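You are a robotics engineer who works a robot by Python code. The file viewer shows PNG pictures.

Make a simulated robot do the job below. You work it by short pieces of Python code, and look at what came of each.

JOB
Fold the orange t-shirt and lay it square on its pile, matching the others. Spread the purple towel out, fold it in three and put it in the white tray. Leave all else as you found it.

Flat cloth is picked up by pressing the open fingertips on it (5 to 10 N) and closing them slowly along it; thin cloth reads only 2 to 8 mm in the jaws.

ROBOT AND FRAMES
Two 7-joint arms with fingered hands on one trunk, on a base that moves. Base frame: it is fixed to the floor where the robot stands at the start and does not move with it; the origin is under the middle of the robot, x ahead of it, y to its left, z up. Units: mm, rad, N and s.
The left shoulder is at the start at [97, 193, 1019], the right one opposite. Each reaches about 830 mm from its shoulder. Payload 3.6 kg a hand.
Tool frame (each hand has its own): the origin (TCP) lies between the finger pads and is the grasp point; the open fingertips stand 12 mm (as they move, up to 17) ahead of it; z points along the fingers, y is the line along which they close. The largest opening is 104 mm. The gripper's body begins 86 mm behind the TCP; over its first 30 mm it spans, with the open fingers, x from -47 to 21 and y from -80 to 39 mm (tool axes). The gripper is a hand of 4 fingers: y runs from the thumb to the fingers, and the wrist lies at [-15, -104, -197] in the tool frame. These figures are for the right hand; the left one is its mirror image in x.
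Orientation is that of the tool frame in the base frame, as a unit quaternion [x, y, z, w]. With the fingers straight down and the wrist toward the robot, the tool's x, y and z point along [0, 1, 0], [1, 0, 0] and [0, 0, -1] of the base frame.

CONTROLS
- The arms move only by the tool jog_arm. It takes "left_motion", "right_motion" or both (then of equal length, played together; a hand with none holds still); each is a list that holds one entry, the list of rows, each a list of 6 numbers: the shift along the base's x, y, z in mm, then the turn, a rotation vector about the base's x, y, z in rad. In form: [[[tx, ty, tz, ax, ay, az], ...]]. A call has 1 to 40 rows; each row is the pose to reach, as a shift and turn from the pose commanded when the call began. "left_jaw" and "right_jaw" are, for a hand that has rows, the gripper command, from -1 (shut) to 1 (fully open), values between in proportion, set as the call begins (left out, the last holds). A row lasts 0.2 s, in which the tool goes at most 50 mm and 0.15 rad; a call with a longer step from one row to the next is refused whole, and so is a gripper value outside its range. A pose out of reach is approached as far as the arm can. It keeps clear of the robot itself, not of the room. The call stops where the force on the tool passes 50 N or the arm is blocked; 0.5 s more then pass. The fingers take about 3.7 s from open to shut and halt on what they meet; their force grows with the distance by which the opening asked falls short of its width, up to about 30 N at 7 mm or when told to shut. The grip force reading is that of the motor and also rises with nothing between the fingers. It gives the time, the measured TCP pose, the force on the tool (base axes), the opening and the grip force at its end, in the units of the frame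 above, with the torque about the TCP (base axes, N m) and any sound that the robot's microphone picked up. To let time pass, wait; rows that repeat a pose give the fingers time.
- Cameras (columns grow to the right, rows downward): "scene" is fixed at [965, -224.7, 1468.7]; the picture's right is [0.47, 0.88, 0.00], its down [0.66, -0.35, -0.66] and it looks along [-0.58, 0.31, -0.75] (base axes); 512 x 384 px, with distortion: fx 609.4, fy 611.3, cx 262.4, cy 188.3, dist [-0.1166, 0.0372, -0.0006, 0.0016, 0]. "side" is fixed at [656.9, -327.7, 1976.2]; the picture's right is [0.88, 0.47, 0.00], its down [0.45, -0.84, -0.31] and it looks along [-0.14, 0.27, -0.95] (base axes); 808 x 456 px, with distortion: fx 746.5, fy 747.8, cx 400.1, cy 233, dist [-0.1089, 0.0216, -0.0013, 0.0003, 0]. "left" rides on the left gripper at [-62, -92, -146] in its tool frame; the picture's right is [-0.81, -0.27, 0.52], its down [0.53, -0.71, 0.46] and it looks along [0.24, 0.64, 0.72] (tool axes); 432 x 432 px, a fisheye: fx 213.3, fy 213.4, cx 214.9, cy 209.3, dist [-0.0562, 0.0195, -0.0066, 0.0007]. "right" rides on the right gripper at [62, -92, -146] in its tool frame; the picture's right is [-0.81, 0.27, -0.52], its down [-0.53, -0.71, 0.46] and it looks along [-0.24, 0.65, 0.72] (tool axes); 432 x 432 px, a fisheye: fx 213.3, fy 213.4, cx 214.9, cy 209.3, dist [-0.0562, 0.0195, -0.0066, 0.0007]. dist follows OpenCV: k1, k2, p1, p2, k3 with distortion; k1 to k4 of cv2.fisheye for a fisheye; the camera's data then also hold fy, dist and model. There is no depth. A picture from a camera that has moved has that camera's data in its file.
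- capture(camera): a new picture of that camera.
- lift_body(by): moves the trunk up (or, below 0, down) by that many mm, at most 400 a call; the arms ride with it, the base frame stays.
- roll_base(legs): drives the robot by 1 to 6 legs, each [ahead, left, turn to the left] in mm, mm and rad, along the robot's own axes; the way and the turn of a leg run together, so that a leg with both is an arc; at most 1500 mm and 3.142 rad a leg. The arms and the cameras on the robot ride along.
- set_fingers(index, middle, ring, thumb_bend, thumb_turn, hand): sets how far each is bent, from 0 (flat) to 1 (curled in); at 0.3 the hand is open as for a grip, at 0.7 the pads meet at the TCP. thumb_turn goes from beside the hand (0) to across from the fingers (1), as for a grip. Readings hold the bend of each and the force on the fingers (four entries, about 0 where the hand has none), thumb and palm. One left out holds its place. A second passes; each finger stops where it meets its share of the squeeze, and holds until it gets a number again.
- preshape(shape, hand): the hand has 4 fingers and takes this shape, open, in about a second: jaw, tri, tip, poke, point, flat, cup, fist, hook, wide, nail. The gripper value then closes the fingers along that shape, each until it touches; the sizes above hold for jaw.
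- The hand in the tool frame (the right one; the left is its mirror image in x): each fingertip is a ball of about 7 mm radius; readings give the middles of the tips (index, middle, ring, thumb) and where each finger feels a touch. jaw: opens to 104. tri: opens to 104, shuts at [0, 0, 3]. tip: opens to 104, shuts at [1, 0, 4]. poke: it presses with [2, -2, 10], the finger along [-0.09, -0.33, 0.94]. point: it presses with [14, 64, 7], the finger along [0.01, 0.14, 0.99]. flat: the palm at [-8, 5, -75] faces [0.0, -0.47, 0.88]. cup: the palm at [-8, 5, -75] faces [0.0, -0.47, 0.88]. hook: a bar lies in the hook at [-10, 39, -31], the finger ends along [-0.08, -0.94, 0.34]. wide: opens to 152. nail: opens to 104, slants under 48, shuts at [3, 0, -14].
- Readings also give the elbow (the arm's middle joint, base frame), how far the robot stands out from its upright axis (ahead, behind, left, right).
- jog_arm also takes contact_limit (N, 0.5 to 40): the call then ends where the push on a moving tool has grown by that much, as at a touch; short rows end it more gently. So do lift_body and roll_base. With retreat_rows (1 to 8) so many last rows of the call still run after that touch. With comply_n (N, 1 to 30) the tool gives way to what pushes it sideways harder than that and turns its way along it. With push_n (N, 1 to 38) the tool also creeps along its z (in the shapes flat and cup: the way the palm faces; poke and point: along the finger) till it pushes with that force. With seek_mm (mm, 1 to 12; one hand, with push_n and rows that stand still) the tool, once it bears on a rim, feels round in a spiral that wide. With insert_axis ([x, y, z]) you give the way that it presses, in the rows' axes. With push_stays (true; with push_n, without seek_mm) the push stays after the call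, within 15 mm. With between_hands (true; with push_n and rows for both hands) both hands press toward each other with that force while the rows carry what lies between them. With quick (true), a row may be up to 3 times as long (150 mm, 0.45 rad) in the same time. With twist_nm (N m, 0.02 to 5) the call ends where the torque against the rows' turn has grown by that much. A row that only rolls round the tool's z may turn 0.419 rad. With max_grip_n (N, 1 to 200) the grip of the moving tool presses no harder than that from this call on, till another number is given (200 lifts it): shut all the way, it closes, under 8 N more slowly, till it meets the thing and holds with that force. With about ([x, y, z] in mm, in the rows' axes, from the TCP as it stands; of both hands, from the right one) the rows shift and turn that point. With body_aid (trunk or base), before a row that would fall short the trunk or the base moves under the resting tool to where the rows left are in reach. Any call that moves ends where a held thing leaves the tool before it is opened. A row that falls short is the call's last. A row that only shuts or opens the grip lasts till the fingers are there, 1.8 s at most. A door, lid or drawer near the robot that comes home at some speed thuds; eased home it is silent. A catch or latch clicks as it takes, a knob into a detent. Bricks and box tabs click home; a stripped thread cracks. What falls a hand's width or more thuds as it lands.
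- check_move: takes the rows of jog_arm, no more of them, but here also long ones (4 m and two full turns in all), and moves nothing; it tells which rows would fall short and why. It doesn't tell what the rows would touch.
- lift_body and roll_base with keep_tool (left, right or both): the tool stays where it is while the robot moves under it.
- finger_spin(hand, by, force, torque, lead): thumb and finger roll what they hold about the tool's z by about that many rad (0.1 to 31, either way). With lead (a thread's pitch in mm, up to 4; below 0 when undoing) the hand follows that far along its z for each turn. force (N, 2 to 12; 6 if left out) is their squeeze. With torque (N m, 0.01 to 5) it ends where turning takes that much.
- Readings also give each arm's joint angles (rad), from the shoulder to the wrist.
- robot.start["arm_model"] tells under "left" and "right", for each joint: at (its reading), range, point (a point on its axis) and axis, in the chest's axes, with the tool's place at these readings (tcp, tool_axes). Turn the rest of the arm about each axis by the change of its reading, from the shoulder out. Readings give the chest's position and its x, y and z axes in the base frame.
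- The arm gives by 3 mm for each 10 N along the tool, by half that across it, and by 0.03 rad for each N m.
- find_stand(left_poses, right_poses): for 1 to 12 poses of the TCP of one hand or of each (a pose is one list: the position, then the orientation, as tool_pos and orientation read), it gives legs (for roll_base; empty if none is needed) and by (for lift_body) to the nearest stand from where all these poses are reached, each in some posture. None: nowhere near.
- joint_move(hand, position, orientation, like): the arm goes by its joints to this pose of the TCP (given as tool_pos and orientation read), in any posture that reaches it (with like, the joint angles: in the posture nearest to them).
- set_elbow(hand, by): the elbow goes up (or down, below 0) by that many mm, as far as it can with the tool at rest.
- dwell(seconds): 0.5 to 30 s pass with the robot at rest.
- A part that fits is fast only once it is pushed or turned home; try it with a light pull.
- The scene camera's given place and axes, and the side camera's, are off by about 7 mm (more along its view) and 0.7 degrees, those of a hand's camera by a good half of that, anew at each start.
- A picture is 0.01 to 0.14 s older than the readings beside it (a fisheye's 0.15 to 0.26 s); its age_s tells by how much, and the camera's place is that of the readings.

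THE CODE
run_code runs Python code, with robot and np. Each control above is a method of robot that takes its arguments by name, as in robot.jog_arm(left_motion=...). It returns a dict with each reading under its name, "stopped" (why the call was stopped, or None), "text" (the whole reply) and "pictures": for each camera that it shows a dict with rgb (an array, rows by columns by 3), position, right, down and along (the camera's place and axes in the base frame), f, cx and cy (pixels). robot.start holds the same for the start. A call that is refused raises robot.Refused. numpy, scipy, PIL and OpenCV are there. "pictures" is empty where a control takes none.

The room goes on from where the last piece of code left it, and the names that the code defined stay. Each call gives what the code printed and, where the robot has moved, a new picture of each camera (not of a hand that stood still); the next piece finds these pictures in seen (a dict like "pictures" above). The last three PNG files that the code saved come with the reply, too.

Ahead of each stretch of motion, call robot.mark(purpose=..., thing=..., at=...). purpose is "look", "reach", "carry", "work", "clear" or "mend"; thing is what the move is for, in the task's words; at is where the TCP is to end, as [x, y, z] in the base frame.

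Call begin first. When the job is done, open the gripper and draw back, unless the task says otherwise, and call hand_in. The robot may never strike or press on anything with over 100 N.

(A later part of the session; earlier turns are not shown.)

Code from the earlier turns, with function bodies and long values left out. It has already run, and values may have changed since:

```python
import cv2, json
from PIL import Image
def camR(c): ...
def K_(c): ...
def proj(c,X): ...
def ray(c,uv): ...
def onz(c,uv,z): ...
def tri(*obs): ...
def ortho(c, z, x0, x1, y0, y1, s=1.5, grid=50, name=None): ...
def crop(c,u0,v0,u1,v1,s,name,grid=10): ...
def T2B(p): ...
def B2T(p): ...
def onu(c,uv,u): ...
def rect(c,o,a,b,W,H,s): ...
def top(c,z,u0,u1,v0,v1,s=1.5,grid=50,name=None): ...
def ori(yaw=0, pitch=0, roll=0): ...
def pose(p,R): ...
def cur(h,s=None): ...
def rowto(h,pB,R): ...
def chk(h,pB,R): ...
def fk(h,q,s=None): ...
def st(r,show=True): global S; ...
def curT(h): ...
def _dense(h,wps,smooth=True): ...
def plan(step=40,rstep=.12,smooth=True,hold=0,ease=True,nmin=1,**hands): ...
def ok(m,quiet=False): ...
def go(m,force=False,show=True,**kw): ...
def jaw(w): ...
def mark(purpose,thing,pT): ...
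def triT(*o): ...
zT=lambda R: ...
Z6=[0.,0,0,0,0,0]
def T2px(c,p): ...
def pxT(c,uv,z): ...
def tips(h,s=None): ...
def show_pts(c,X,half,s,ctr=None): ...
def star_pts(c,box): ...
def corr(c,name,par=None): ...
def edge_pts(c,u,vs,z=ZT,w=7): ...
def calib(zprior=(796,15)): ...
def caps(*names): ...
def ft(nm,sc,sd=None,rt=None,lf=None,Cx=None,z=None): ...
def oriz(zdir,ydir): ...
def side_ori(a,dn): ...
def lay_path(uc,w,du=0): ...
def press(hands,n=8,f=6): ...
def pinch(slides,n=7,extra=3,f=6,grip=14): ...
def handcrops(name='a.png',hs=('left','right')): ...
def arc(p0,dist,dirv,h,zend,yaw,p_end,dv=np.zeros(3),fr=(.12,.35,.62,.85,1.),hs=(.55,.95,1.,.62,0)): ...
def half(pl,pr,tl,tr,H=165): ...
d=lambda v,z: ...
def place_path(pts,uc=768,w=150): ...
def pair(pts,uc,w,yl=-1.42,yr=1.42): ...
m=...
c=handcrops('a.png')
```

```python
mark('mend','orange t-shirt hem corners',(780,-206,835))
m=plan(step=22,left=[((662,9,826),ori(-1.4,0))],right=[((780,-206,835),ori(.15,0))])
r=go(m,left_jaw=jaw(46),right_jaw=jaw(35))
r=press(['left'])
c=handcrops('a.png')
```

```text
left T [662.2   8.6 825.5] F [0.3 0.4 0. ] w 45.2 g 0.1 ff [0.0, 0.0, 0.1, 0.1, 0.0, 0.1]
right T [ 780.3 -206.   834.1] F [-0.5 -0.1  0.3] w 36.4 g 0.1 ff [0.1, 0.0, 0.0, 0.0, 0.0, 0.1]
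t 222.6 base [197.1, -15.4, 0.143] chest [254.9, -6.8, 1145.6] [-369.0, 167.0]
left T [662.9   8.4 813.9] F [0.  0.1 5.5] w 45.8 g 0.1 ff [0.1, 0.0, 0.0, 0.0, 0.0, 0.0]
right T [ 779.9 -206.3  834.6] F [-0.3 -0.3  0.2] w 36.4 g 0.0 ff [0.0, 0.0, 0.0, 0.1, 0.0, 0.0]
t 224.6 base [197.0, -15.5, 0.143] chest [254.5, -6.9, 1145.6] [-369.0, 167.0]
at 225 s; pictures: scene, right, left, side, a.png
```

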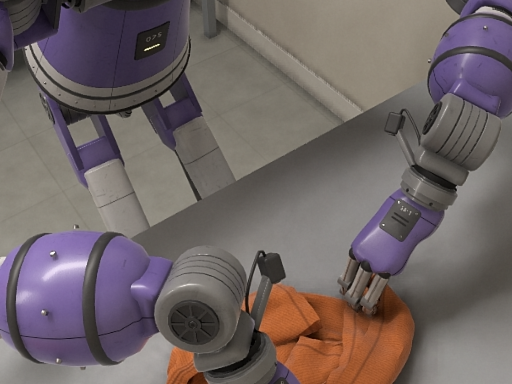

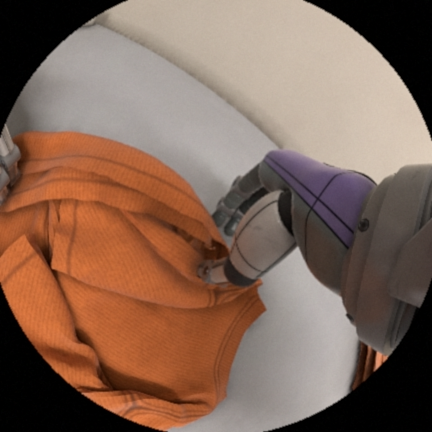

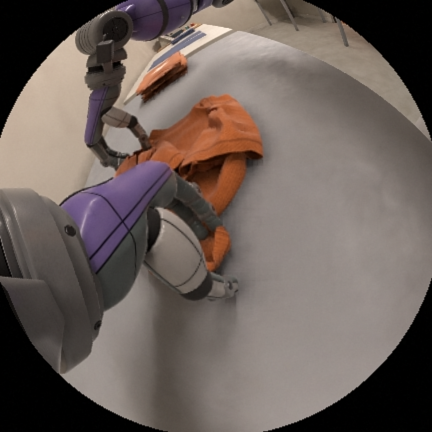

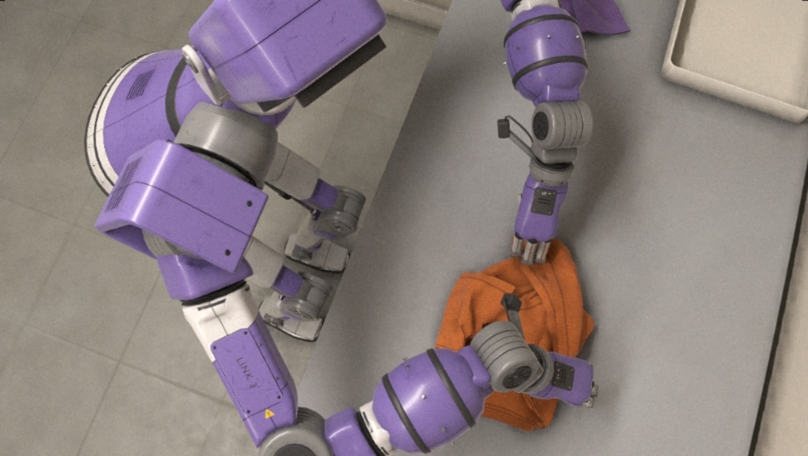

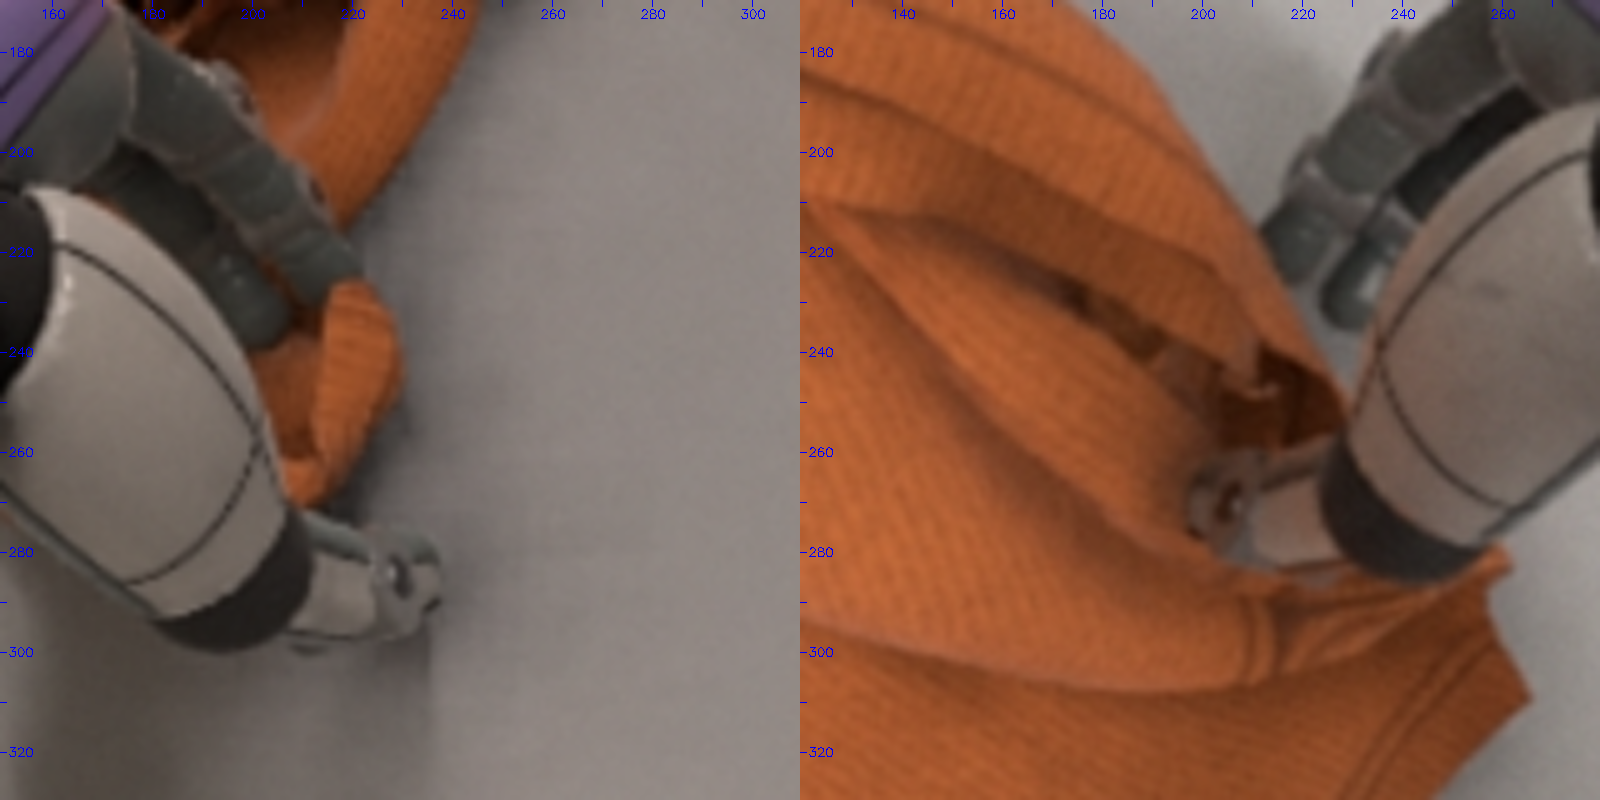

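```python
r=pinch({'left':np.array([2.5,-15,0])})
r=st(robot.jog_arm(right_motion=[[Z6]*8],right_jaw=-1,max_grip_n=14)); print(r['right_fingertips'])
c=handcrops('a.png')
```

```text
left T [664.9  -7.  813.6] F [-0.2 -0.7  6.4] w 0.0 g 13.3 ff [0.0, 0.0, 0.0, 0.1, 0.1, 0.0]
right T [ 779.9 -206.3  834.7] F [-0.3 -0.2  0.2] w 36.4 g 0.1 ff [0.1, 0.1, 0.1, 0.0, 0.1, 0.0]
t 227.7 base [197.0, -15.4, 0.143] chest [254.4, -7.0, 1145.6] [-369.0, 167.0]
left [[-9.0, 2.1, 4.2], [10.9, 6.2, 3.7], [26.8, -0.5, 0.3], [-0.7, -11.6, 3.9]]
left T [665.1  -7.  813.5] F [ 0.1 -0.4  5.5] w 0.0 g 14.1 ff [0.1, 0.0, 0.0, 0.0, 0.0, 0.1]
right T [ 779.9 -206.3  834.6] F [-0.2 -0.1  0.2] w 0.0 g 13.9 ff [0.1, 0.0, 0.1, 0.0, 0.0, 0.1]
t 231.6 base [197.0, -15.4, 0.143] chest [254.5, -6.9, 1145.6] [-369.0, 167.0]
[[7.4, 1.3, 4.0], [-11.4, 1.1, 5.0], [-27.0, -0.9, -0.1], [-0.6, -10.1, 3.9]]
at 232 s; pictures: scene, right, left, side, a.png
```

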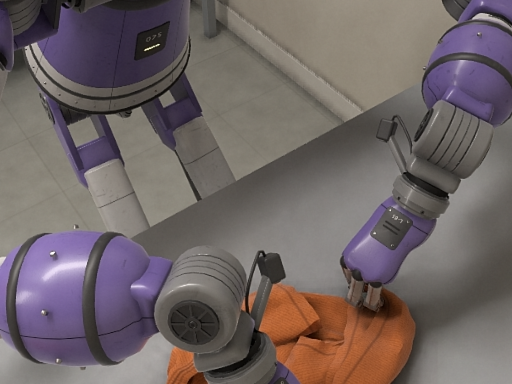

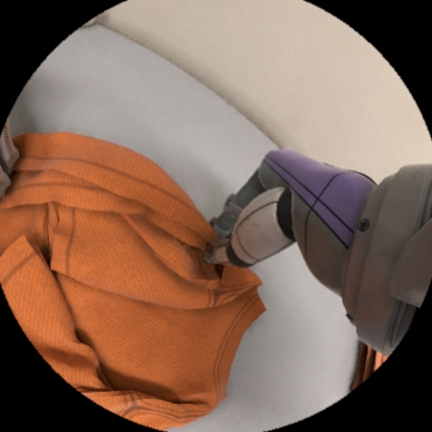

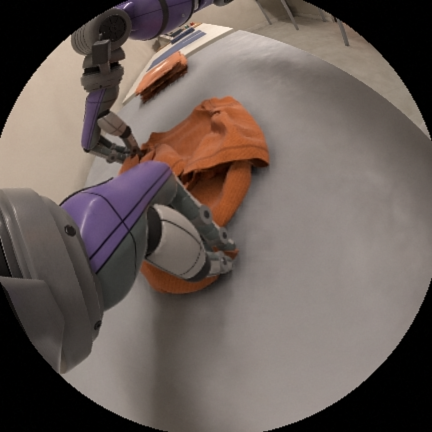

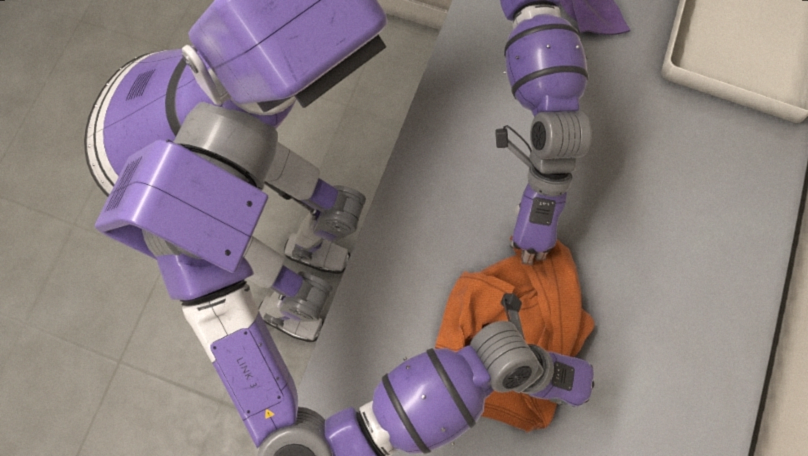

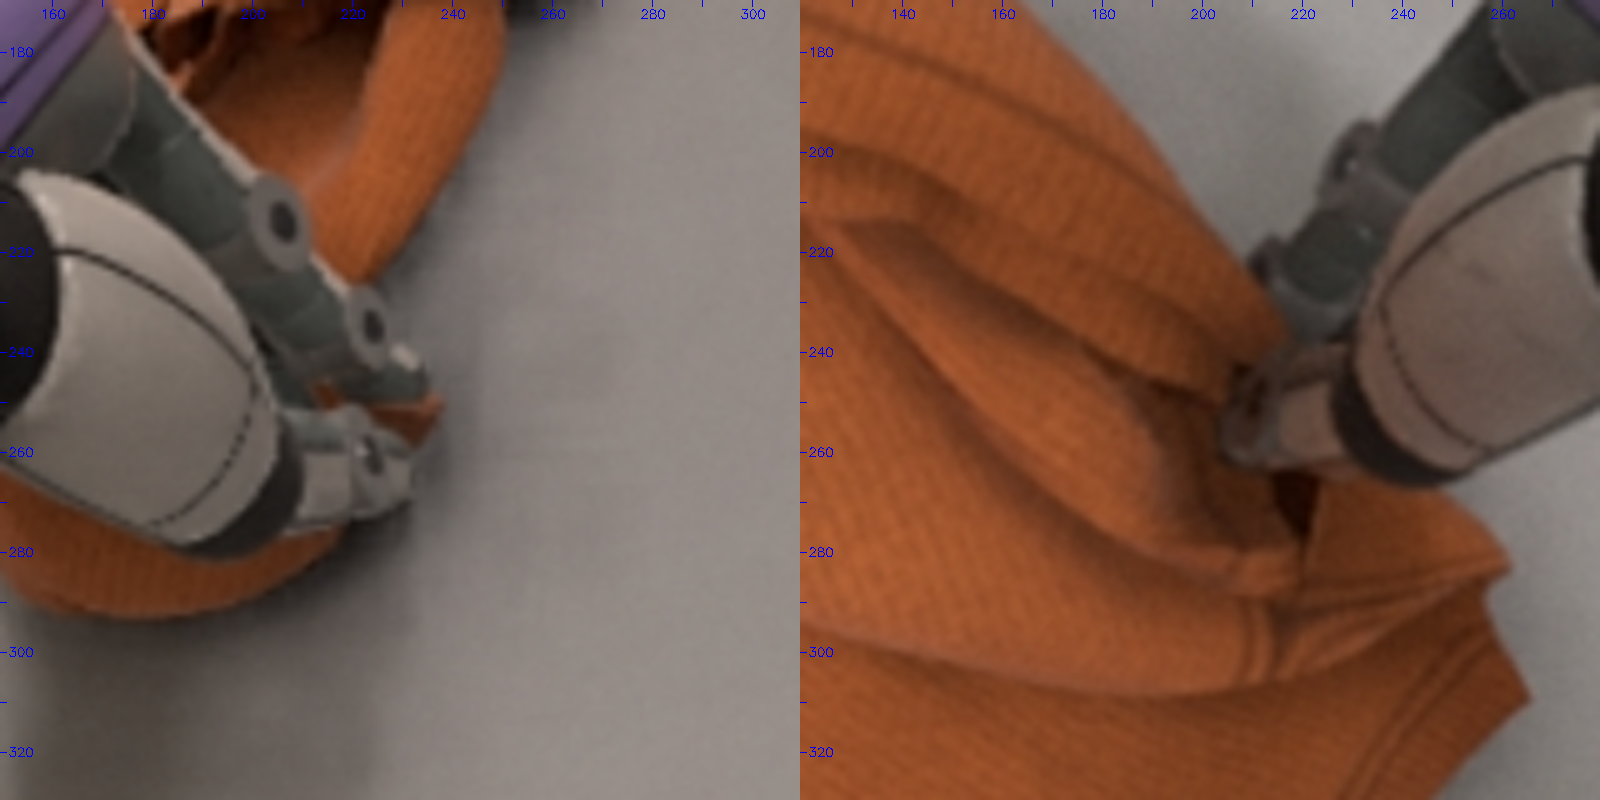

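```python
Lw=[((652,-2,868),ori(-1.35,0)),((608,35,925),ori(-1.25,0)),((565,105,905),ori(-1.15,0)),((553,155,855),ori(-1.1,0)),((550,175,828),ori(-1.1,0))]
Rw=[((782,-182,900),ori(.3,0)),((785,-100,975),ori(.7,.05)),((788,35,960),ori(1.05,.15)),((788,130,880),ori(1.2,.25)),((788,165,832),ori(1.25,.3))]
m=plan(step=35,left=Lw,right=Rw); print(len(m['left_motion'][0]),ok(m,True))
mark('mend','orange t-shirt hem',(785,-100,975))
m=plan(step=30,left=Lw[:2],right=Rw[:2]); r=go(m); print(r['left_fingertips'],r['right_fingertips'])
```

```text
16 True
left T [607.7  36.6 922.3] F [ 0.   0.1 -0.6] w 0.0 g 14.2 ff [0.0, 0.0, 0.0, 0.1, 0.0, 0.0]
right T [785.1 -99.8 976. ] F [-0.1 -0.2 -0.2] w 0.0 g 13.9 ff [0.0, 0.0, 0.0, 0.0, 0.1, 0.1]
t 233.6 base [197.0, -15.4, 0.143] chest [254.8, -6.6, 1145.2] [-369.0, 167.0]
[[-10.0, 0.6, 3.6], [10.7, 4.2, 3.6], [26.8, -0.5, 0.3], [-0.7, -11.6, 3.9]] [[7.4, 1.3, 4.0], [-12.5, 0.0, 5.5], [-27.0, -0.9, -0.1], [-0.6, -10.1, 3.9]]
at 234 s; pictures: scene, right, left, side
```

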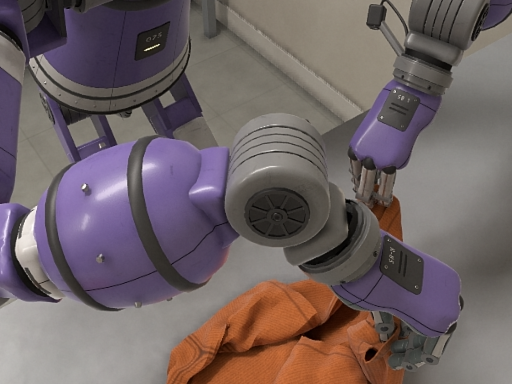

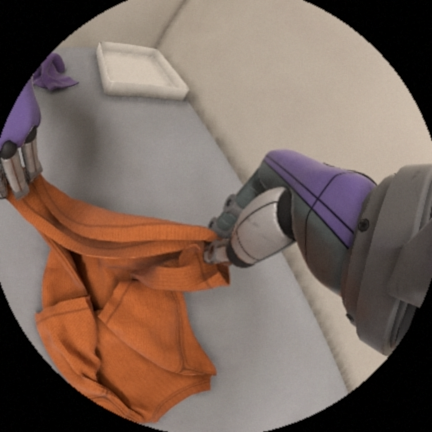

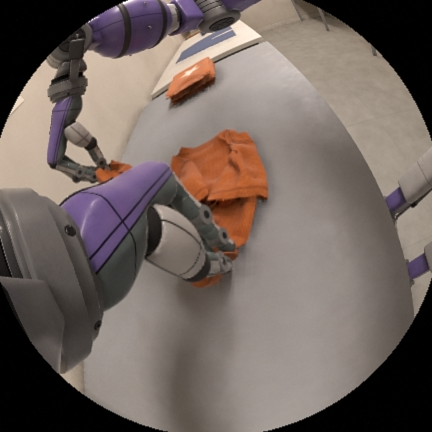

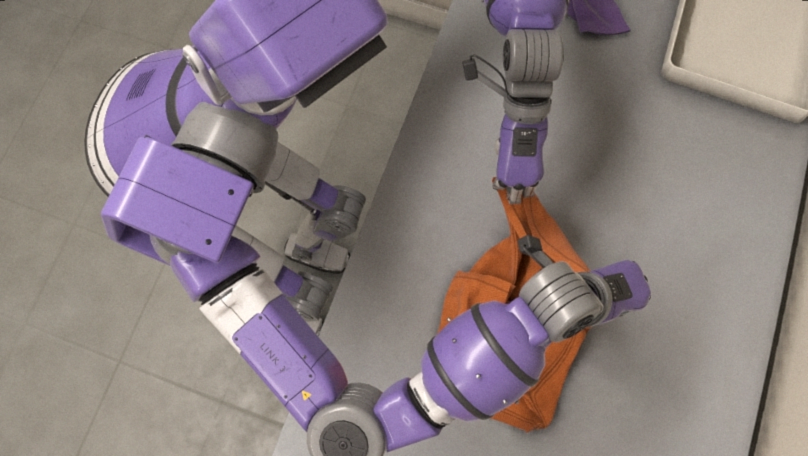

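```python
Lw=[((565,105,905),ori(-1.15,0)),((550,160,855),ori(-1.1,0)),((547,182,828),ori(-1.1,0))]
Rw=[((788,35,960),ori(1.05,.15)),((789,135,880),ori(1.2,.25)),((790,172,834),ori(1.25,.3))]
mark('mend','orange t-shirt hem',(790,172,834))
m=plan(step=30,left=Lw,right=Rw); r=go(m); print(r['left_fingertips'],r['right_fingertips'])
c=caps()
top(c['side'],808,480,880,-330,260,2,50,'a.png')
Image.fromarray(np.hstack([cv2.resize(c[h]['rgb'],None,fx=1.8,fy=1.8,interpolation=cv2.INTER_CUBIC) for h in ('left','right')])).save('c.png')
```

```text
left T [546.7 181.2 827.4] F [ 0.2 -0.  -0.1] w 0.0 g 14.1 ff [0.1, 0.1, 0.1, 0.1, 0.0, 0.1]
right T [790.1 171.8 833.3] F [-0.5 -0.2 -0.2] w 0.0 g 14.2 ff [0.0, 0.0, 0.0, 0.0, 0.0, 0.1]
t 236.6 base [197.1, -15.5, 0.143] chest [254.8, -6.9, 1145.8] [-369.0, 167.0]
[[-10.0, 0.6, 3.6], [11.6, 5.6, 3.2], [26.8, -0.5, 0.3], [0.0, -11.0, 5.1]] [[6.9, 1.3, 4.5], [-12.5, 0.0, 5.5], [-27.0, -0.9, -0.1], [-0.6, -10.1, 3.9]]
at 237 s; pictures: scene, right, left, side, a.png, c.png
```

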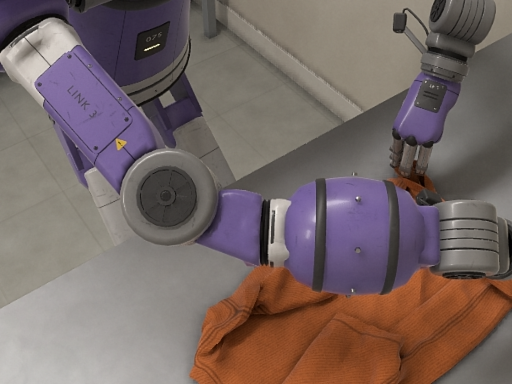

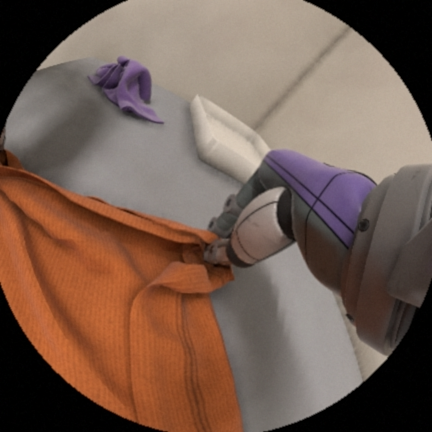

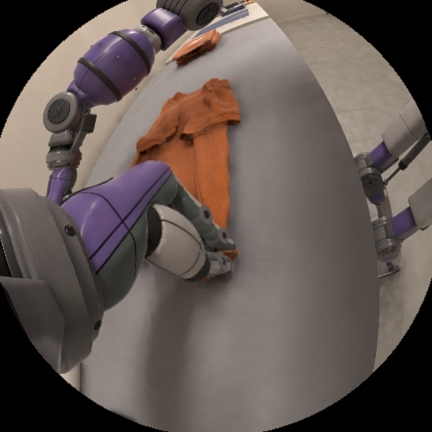

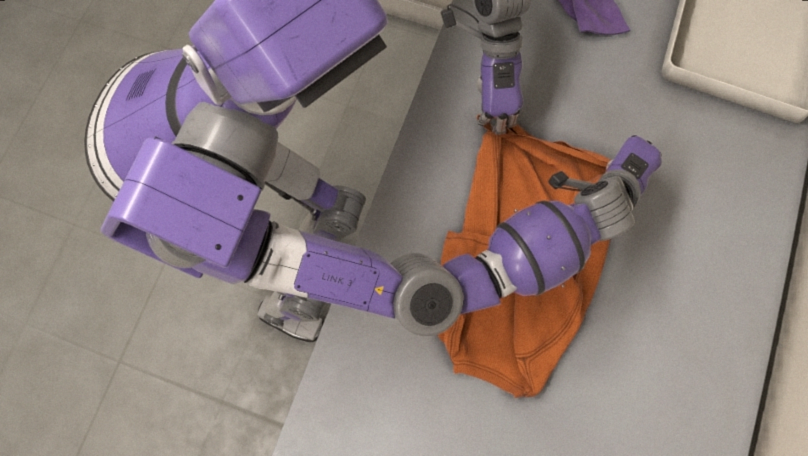

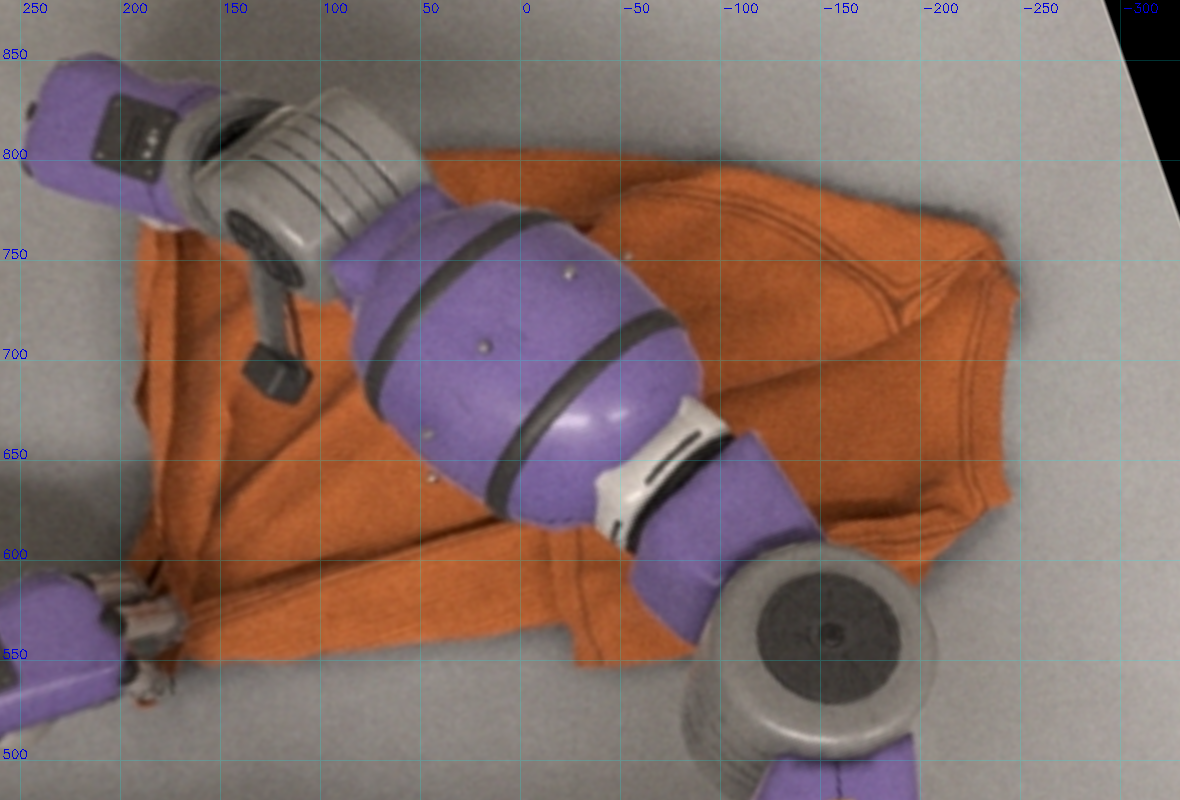

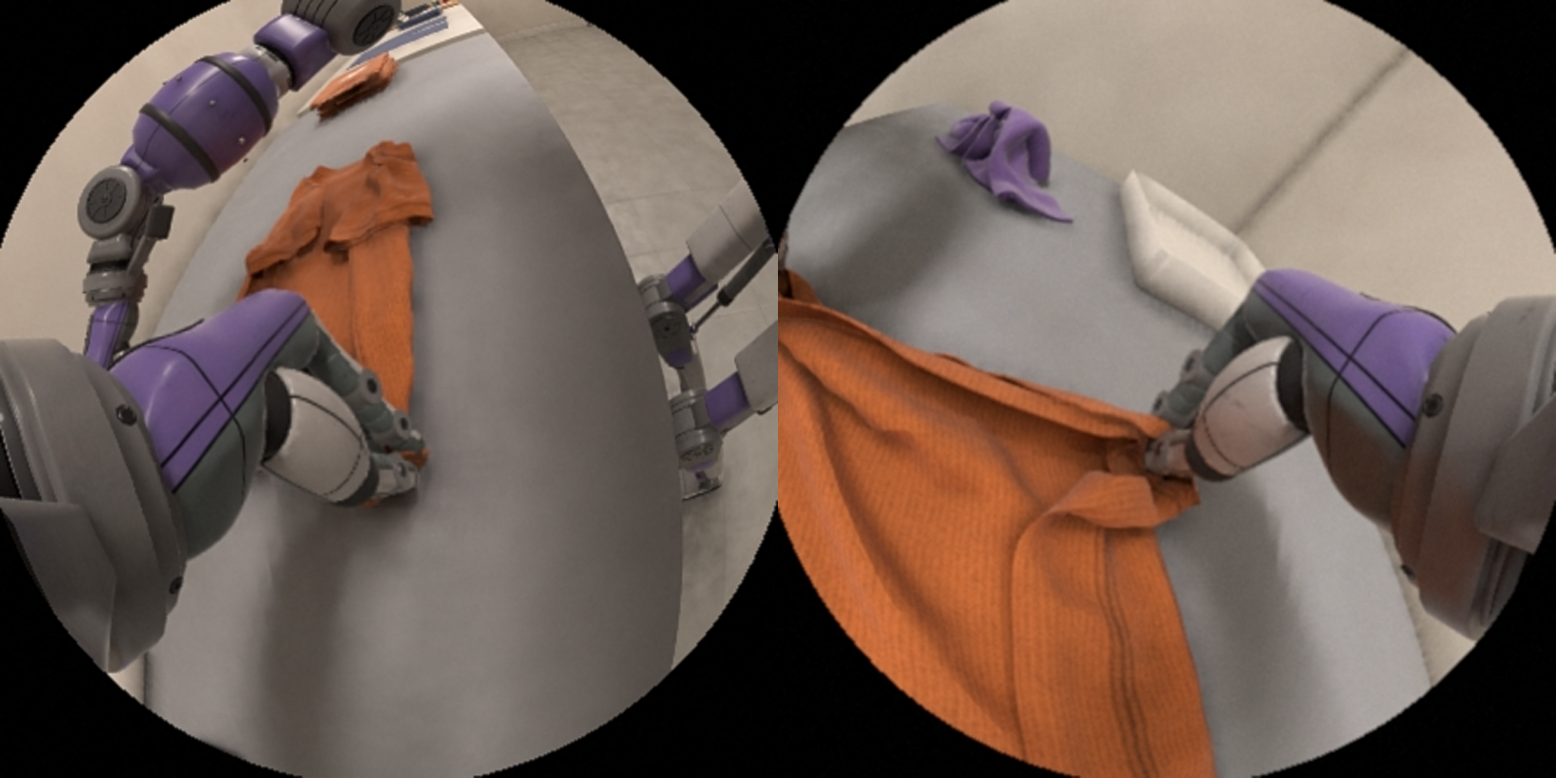

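```python
mark('mend','orange t-shirt shoulder',(590,-290,940))
r=st(robot.jog_arm(right_motion=[[Z6]],right_jaw=jaw(30)))
pr,Rr=curT('right')
m=plan(step=45,right=[(pr+[0,0,50],Rr),((740,20,960),ori(1.1,.2)),((640,-190,970),ori(.9,.1)),((590,-290,940),ori(.8,.05))])
r=go(m,right_jaw=jaw(36))
c=caps()
top(c['side'],808,500,860,-280,240,2.6,50,'a.png')
top(c['scene'],808,500,860,-280,240,2.6,50,'b.png')
Image.fromarray(np.hstack([cv2.resize(c[h]['rgb'],None,fx=1.8,fy=1.8,interpolation=cv2.INTER_CUBIC) for h in ('left','right')])).save('c.png')
```

```text
left T [546.8 181.  827.5] F [ 0.1 -0.  -0.1] w 0.0 g 14.1 ff [0.0, 0.0, 0.0, 0.0, 0.0, 0.0]
right T [790.1 171.7 833.5] F [-0.6 -0.  -0.2] w 29.9 g 0.1 ff [0.1, 0.0, 0.1, 0.0, 0.0, 0.0]
t 238.2 base [197.0, -15.4, 0.143] chest [254.8, -6.8, 1145.7] [-369.0, 167.0]
left T [546.9 181.6 827.7] F [ 0.1 -0.3 -0.3] w 0.0 g 13.7 ff [0.1, 0.0, 0.0, 0.0, 0.0, 0.0]
right T [ 590.  -289.9  939.5] F [-0.4  0.1  0. ] w 35.5 g 0.0 ff [0.0, 0.0, 0.0, 0.1, 0.0, 0.0]
t 241.7 base [197.1, -15.4, 0.143] chest [255.0, -6.8, 1144.6] [-369.0, 167.0]
at 242 s; pictures: scene, right, side, a.png, b.png, c.png
```

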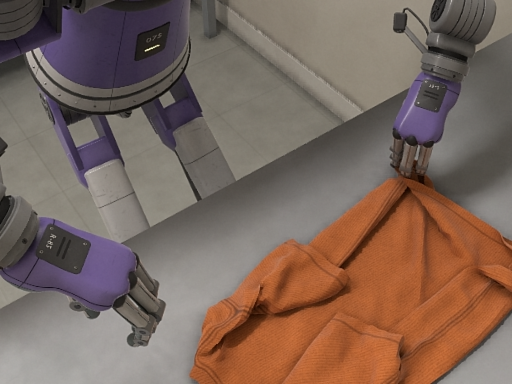

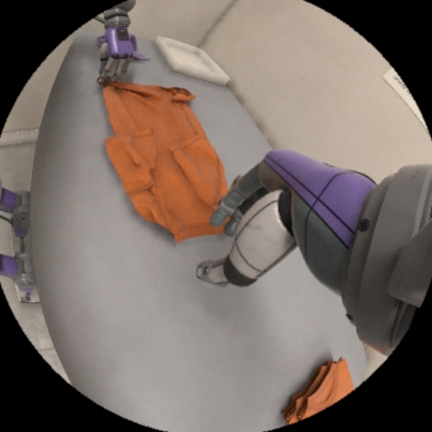

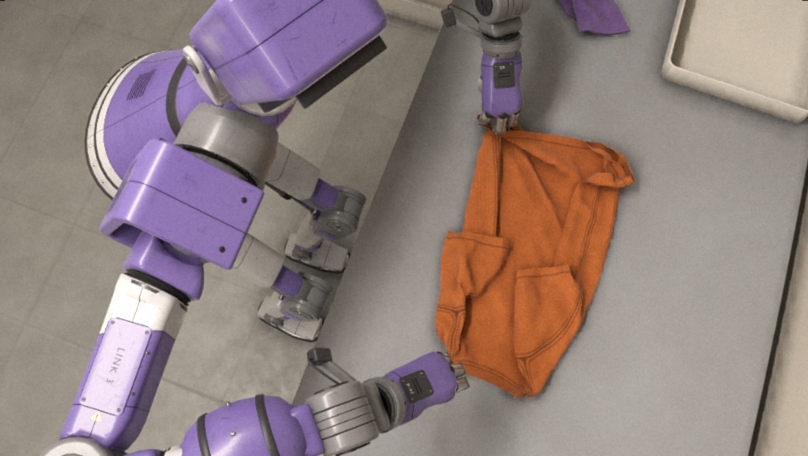

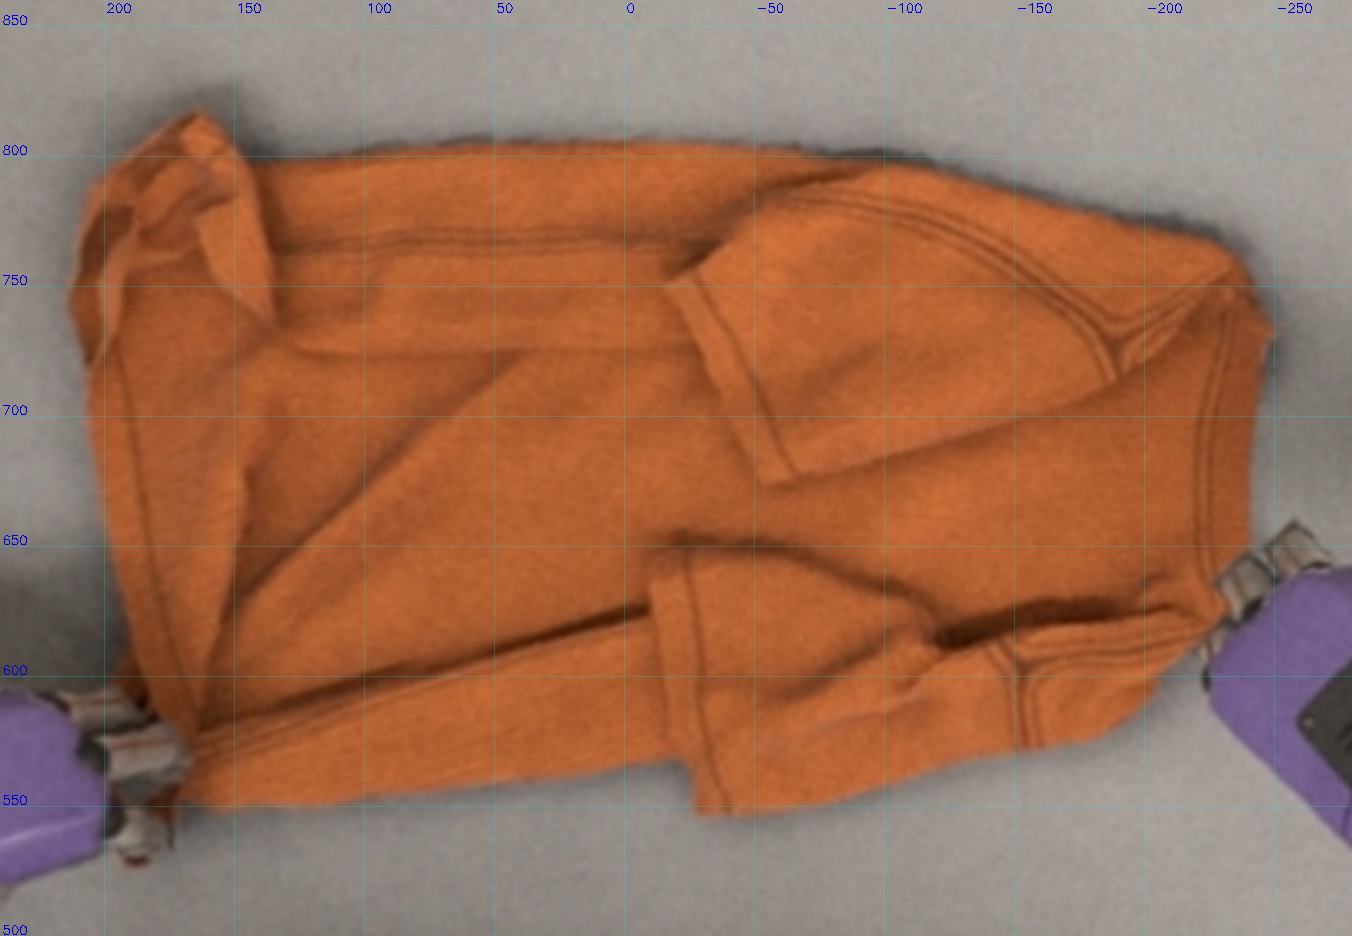

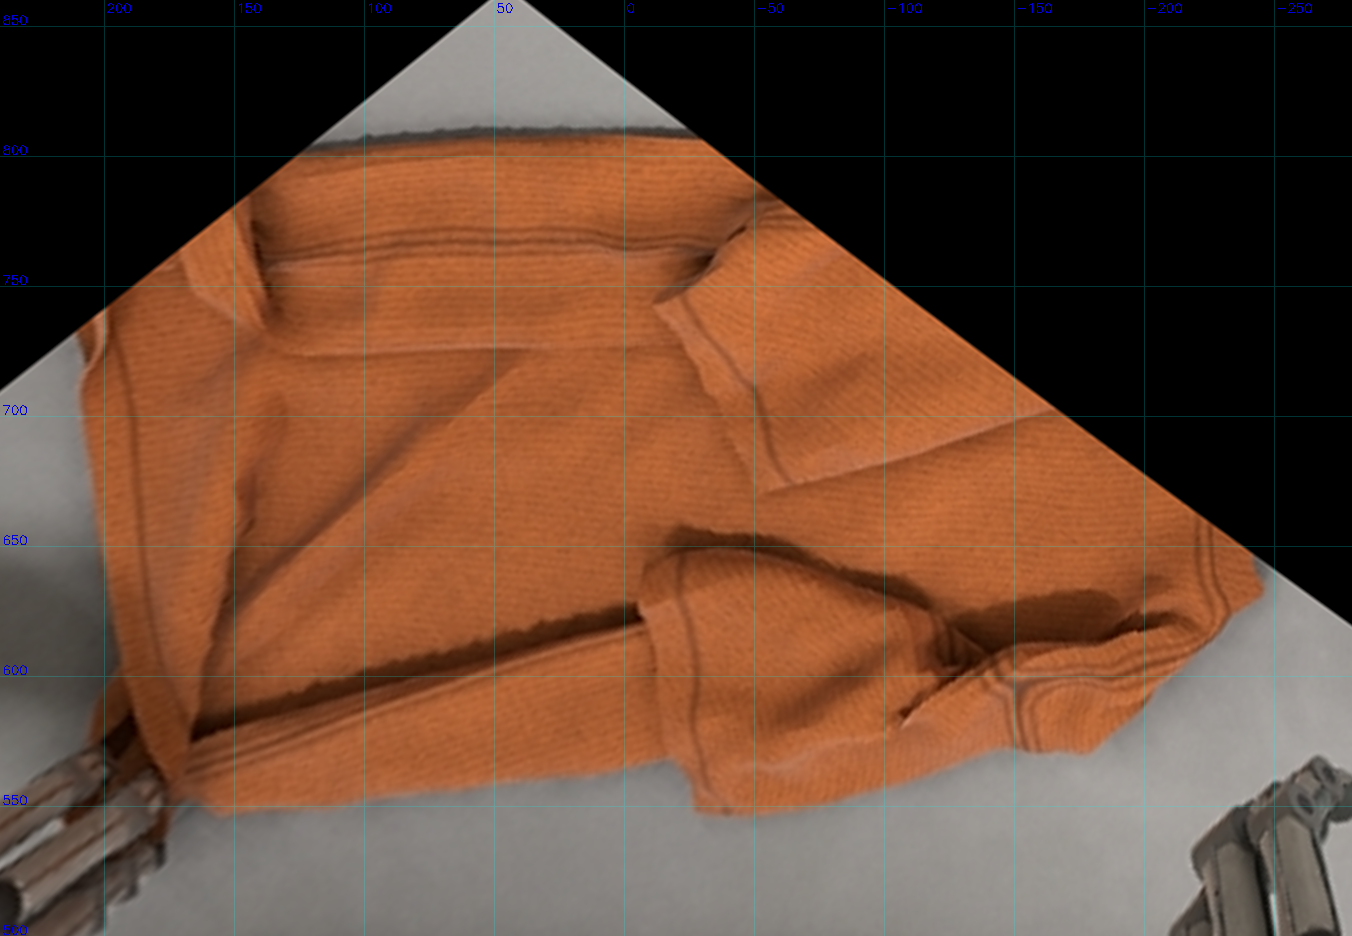

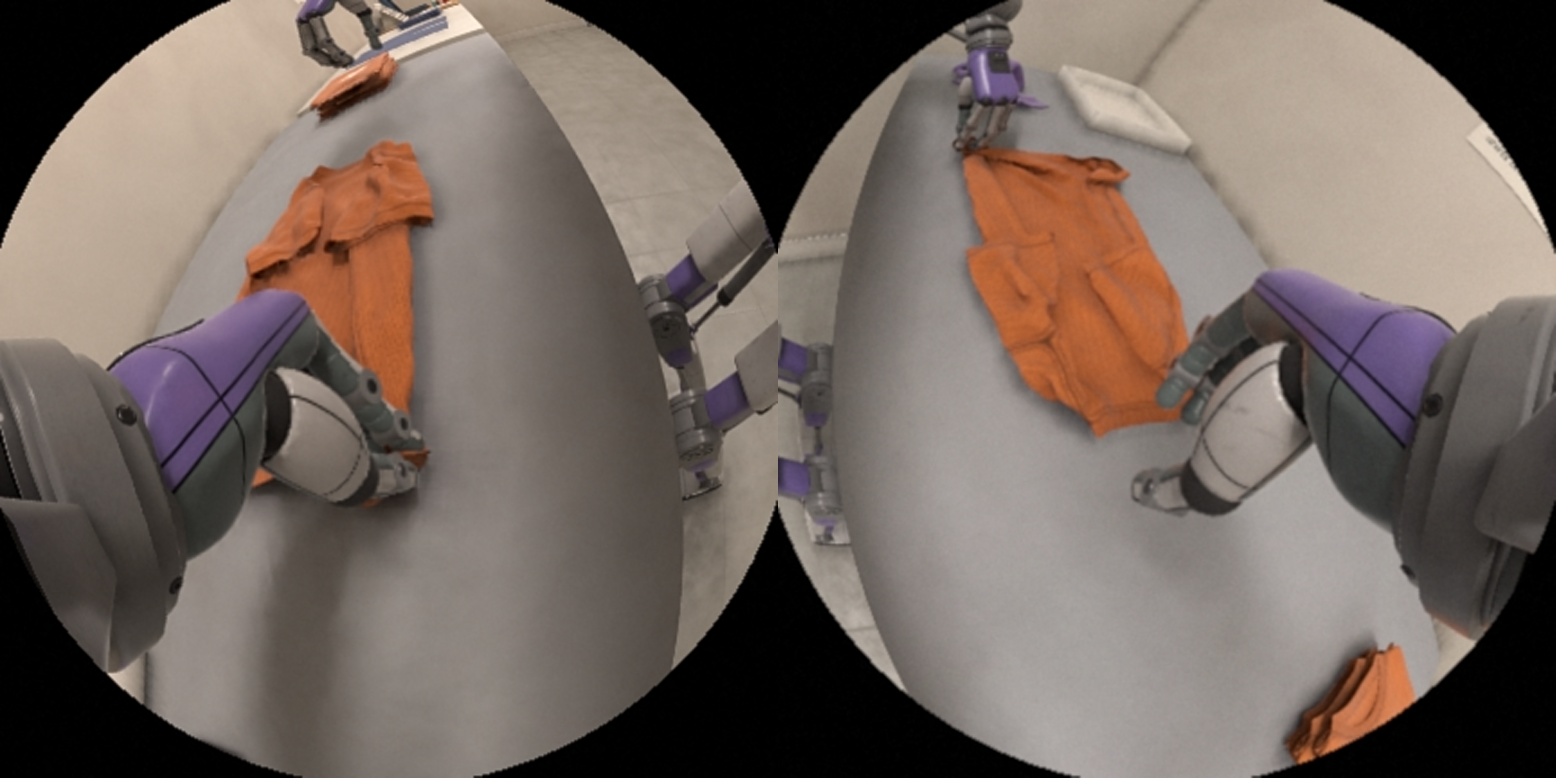

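```python
crop(c['scene'],180,230,360,384,6,'a.png')
crop(c['side'],425,220,535,400,6,'b.png')
crop(c['right'],95,125,215,250,8,'c.png')
```

```text
at 242 s; pictures: a.png, b.png, c.png
```

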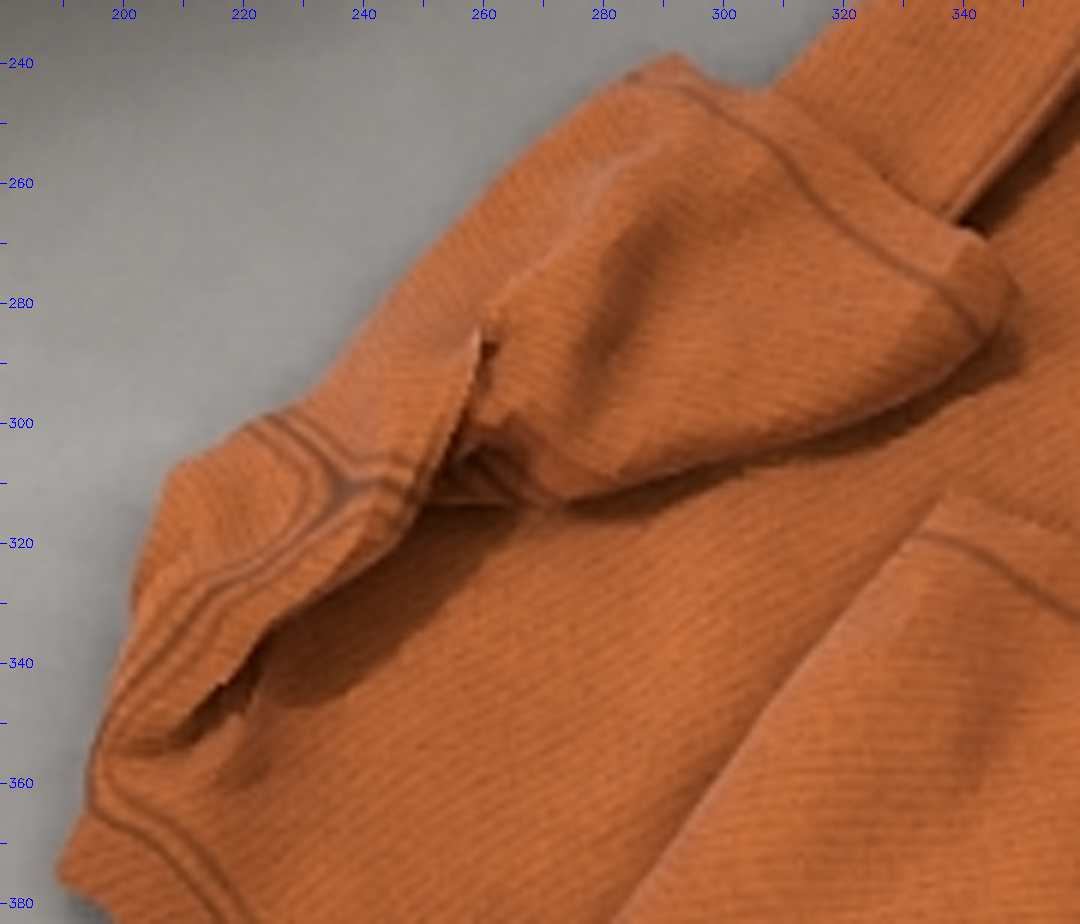

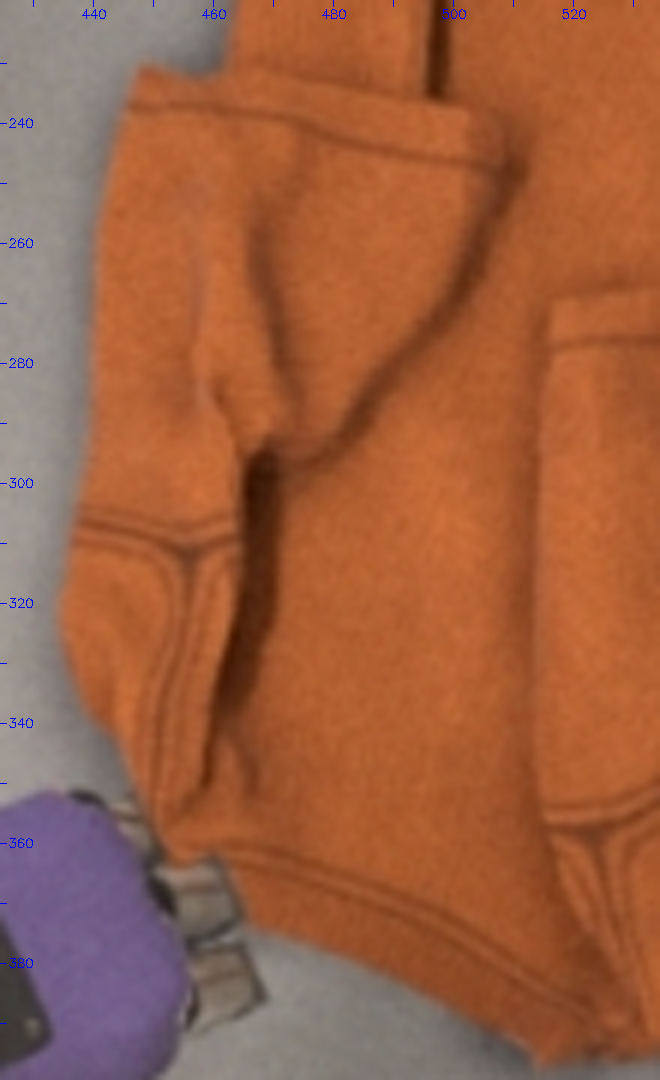

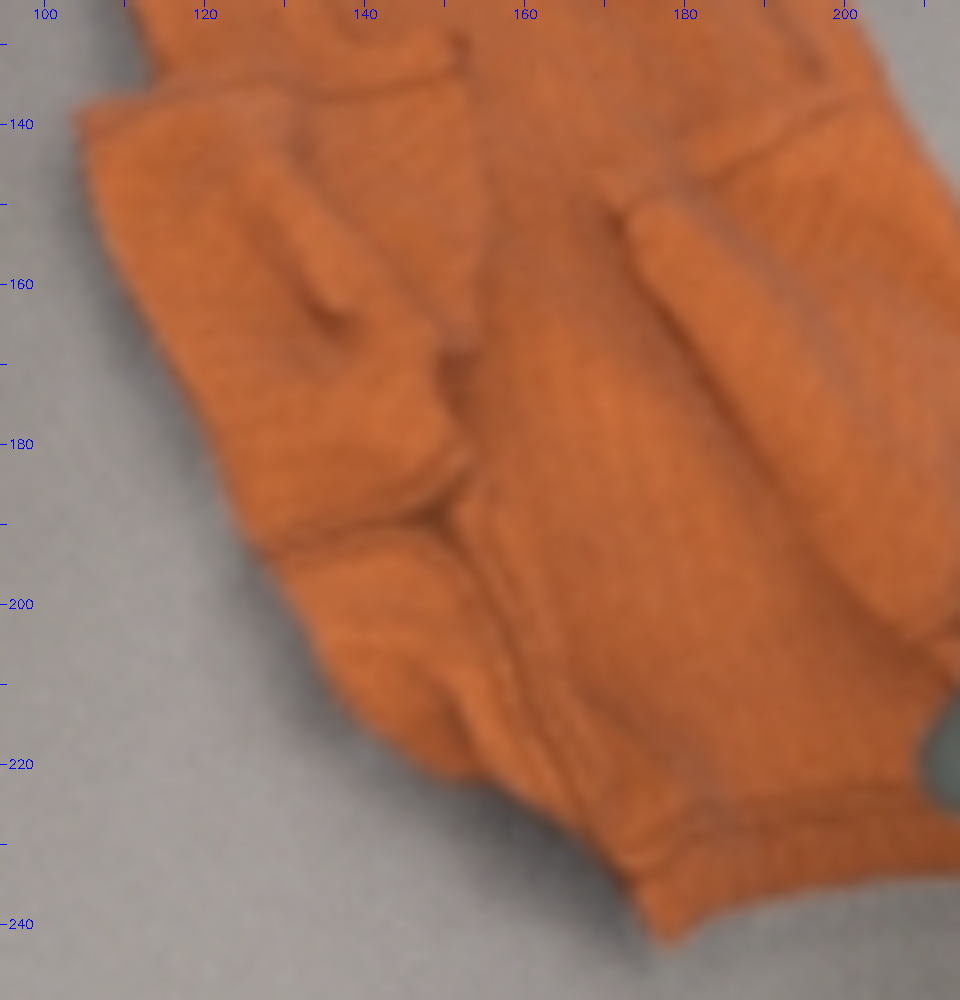

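```python
print('junction',triT((c['scene'],(236.5,310.5)),(c['side'],(455.5,311)),(c['right'],(149,189))))
print('collar tip near',triT((c['scene'],(189,375)),(c['right'],(178,242))))
print('collar base near',triT((c['scene'],(195,362)),(c['right'],(172,234))))
print('cuff out',triT((c['scene'],(292,239)),(c['side'],(448,230.5)),(c['right'],(104.5,138.5))))
print('cuff in',triT((c['scene'],(343,268)),(c['side'],(503,237)),(c['right'],(152,128))))
print('far cuff',triT((c['scene'],(337,312)),(c['side'],(516.5,269.5))))
print('far junction',triT((c['side'],(524,358.5)),(c['right'],(214,205))))
```

```text
junction (array([ 602.6, -156.9,  825. ]), [0.5, 1.3, 0.9])
collar tip near (array([ 631. , -244.1,  807.3]), [1.2, 1.2])
collar base near (array([ 623.6, -231. ,  811.9]), [0.8, 0.8])
cuff out (array([547.8, -27.8, 806.8]), [0.4, 1.1, 0.8])
cuff in (array([637.4, -18.3, 832.5]), [1.0, 2.9, 3.7])
far cuff (array([672.7, -55.6, 813.6]), [0.6, 0.6])
far junction (array([ 728. , -188.5,  808.2]), [0.8, 0.8])
at 242 s; pictures: none, as the robot has not moved
```

```python
mark('reach','orange t-shirt near sleeve',(634,-28,826))
m=plan(step=40,right=[((620,-130,925),ori(1.05,.03)),((634,-32,875),ori(1.2,0)),((634,-28,826),ori(1.2,0))])
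r=go(m,right_jaw=jaw(36))
c=handcrops('a.png')
```

```text
left T [546.9 181.5 827.8] F [ 0.5 -0.3 -0.2] w 0.0 g 14.3 ff [0.0, 0.0, 0.1, 0.1, 0.1, 0.0]
right T [634.5 -27.9 825.6] F [-0.6  0.2  0.4] w 35.5 g 0.1 ff [0.1, 0.0, 0.0, 0.0, 0.0, 0.0]
t 244.9 base [197.0, -15.4, 0.143] chest [254.8, -6.8, 1145.6] [-369.0, 167.0]
at 245 s; pictures: scene, right, side, a.png
```

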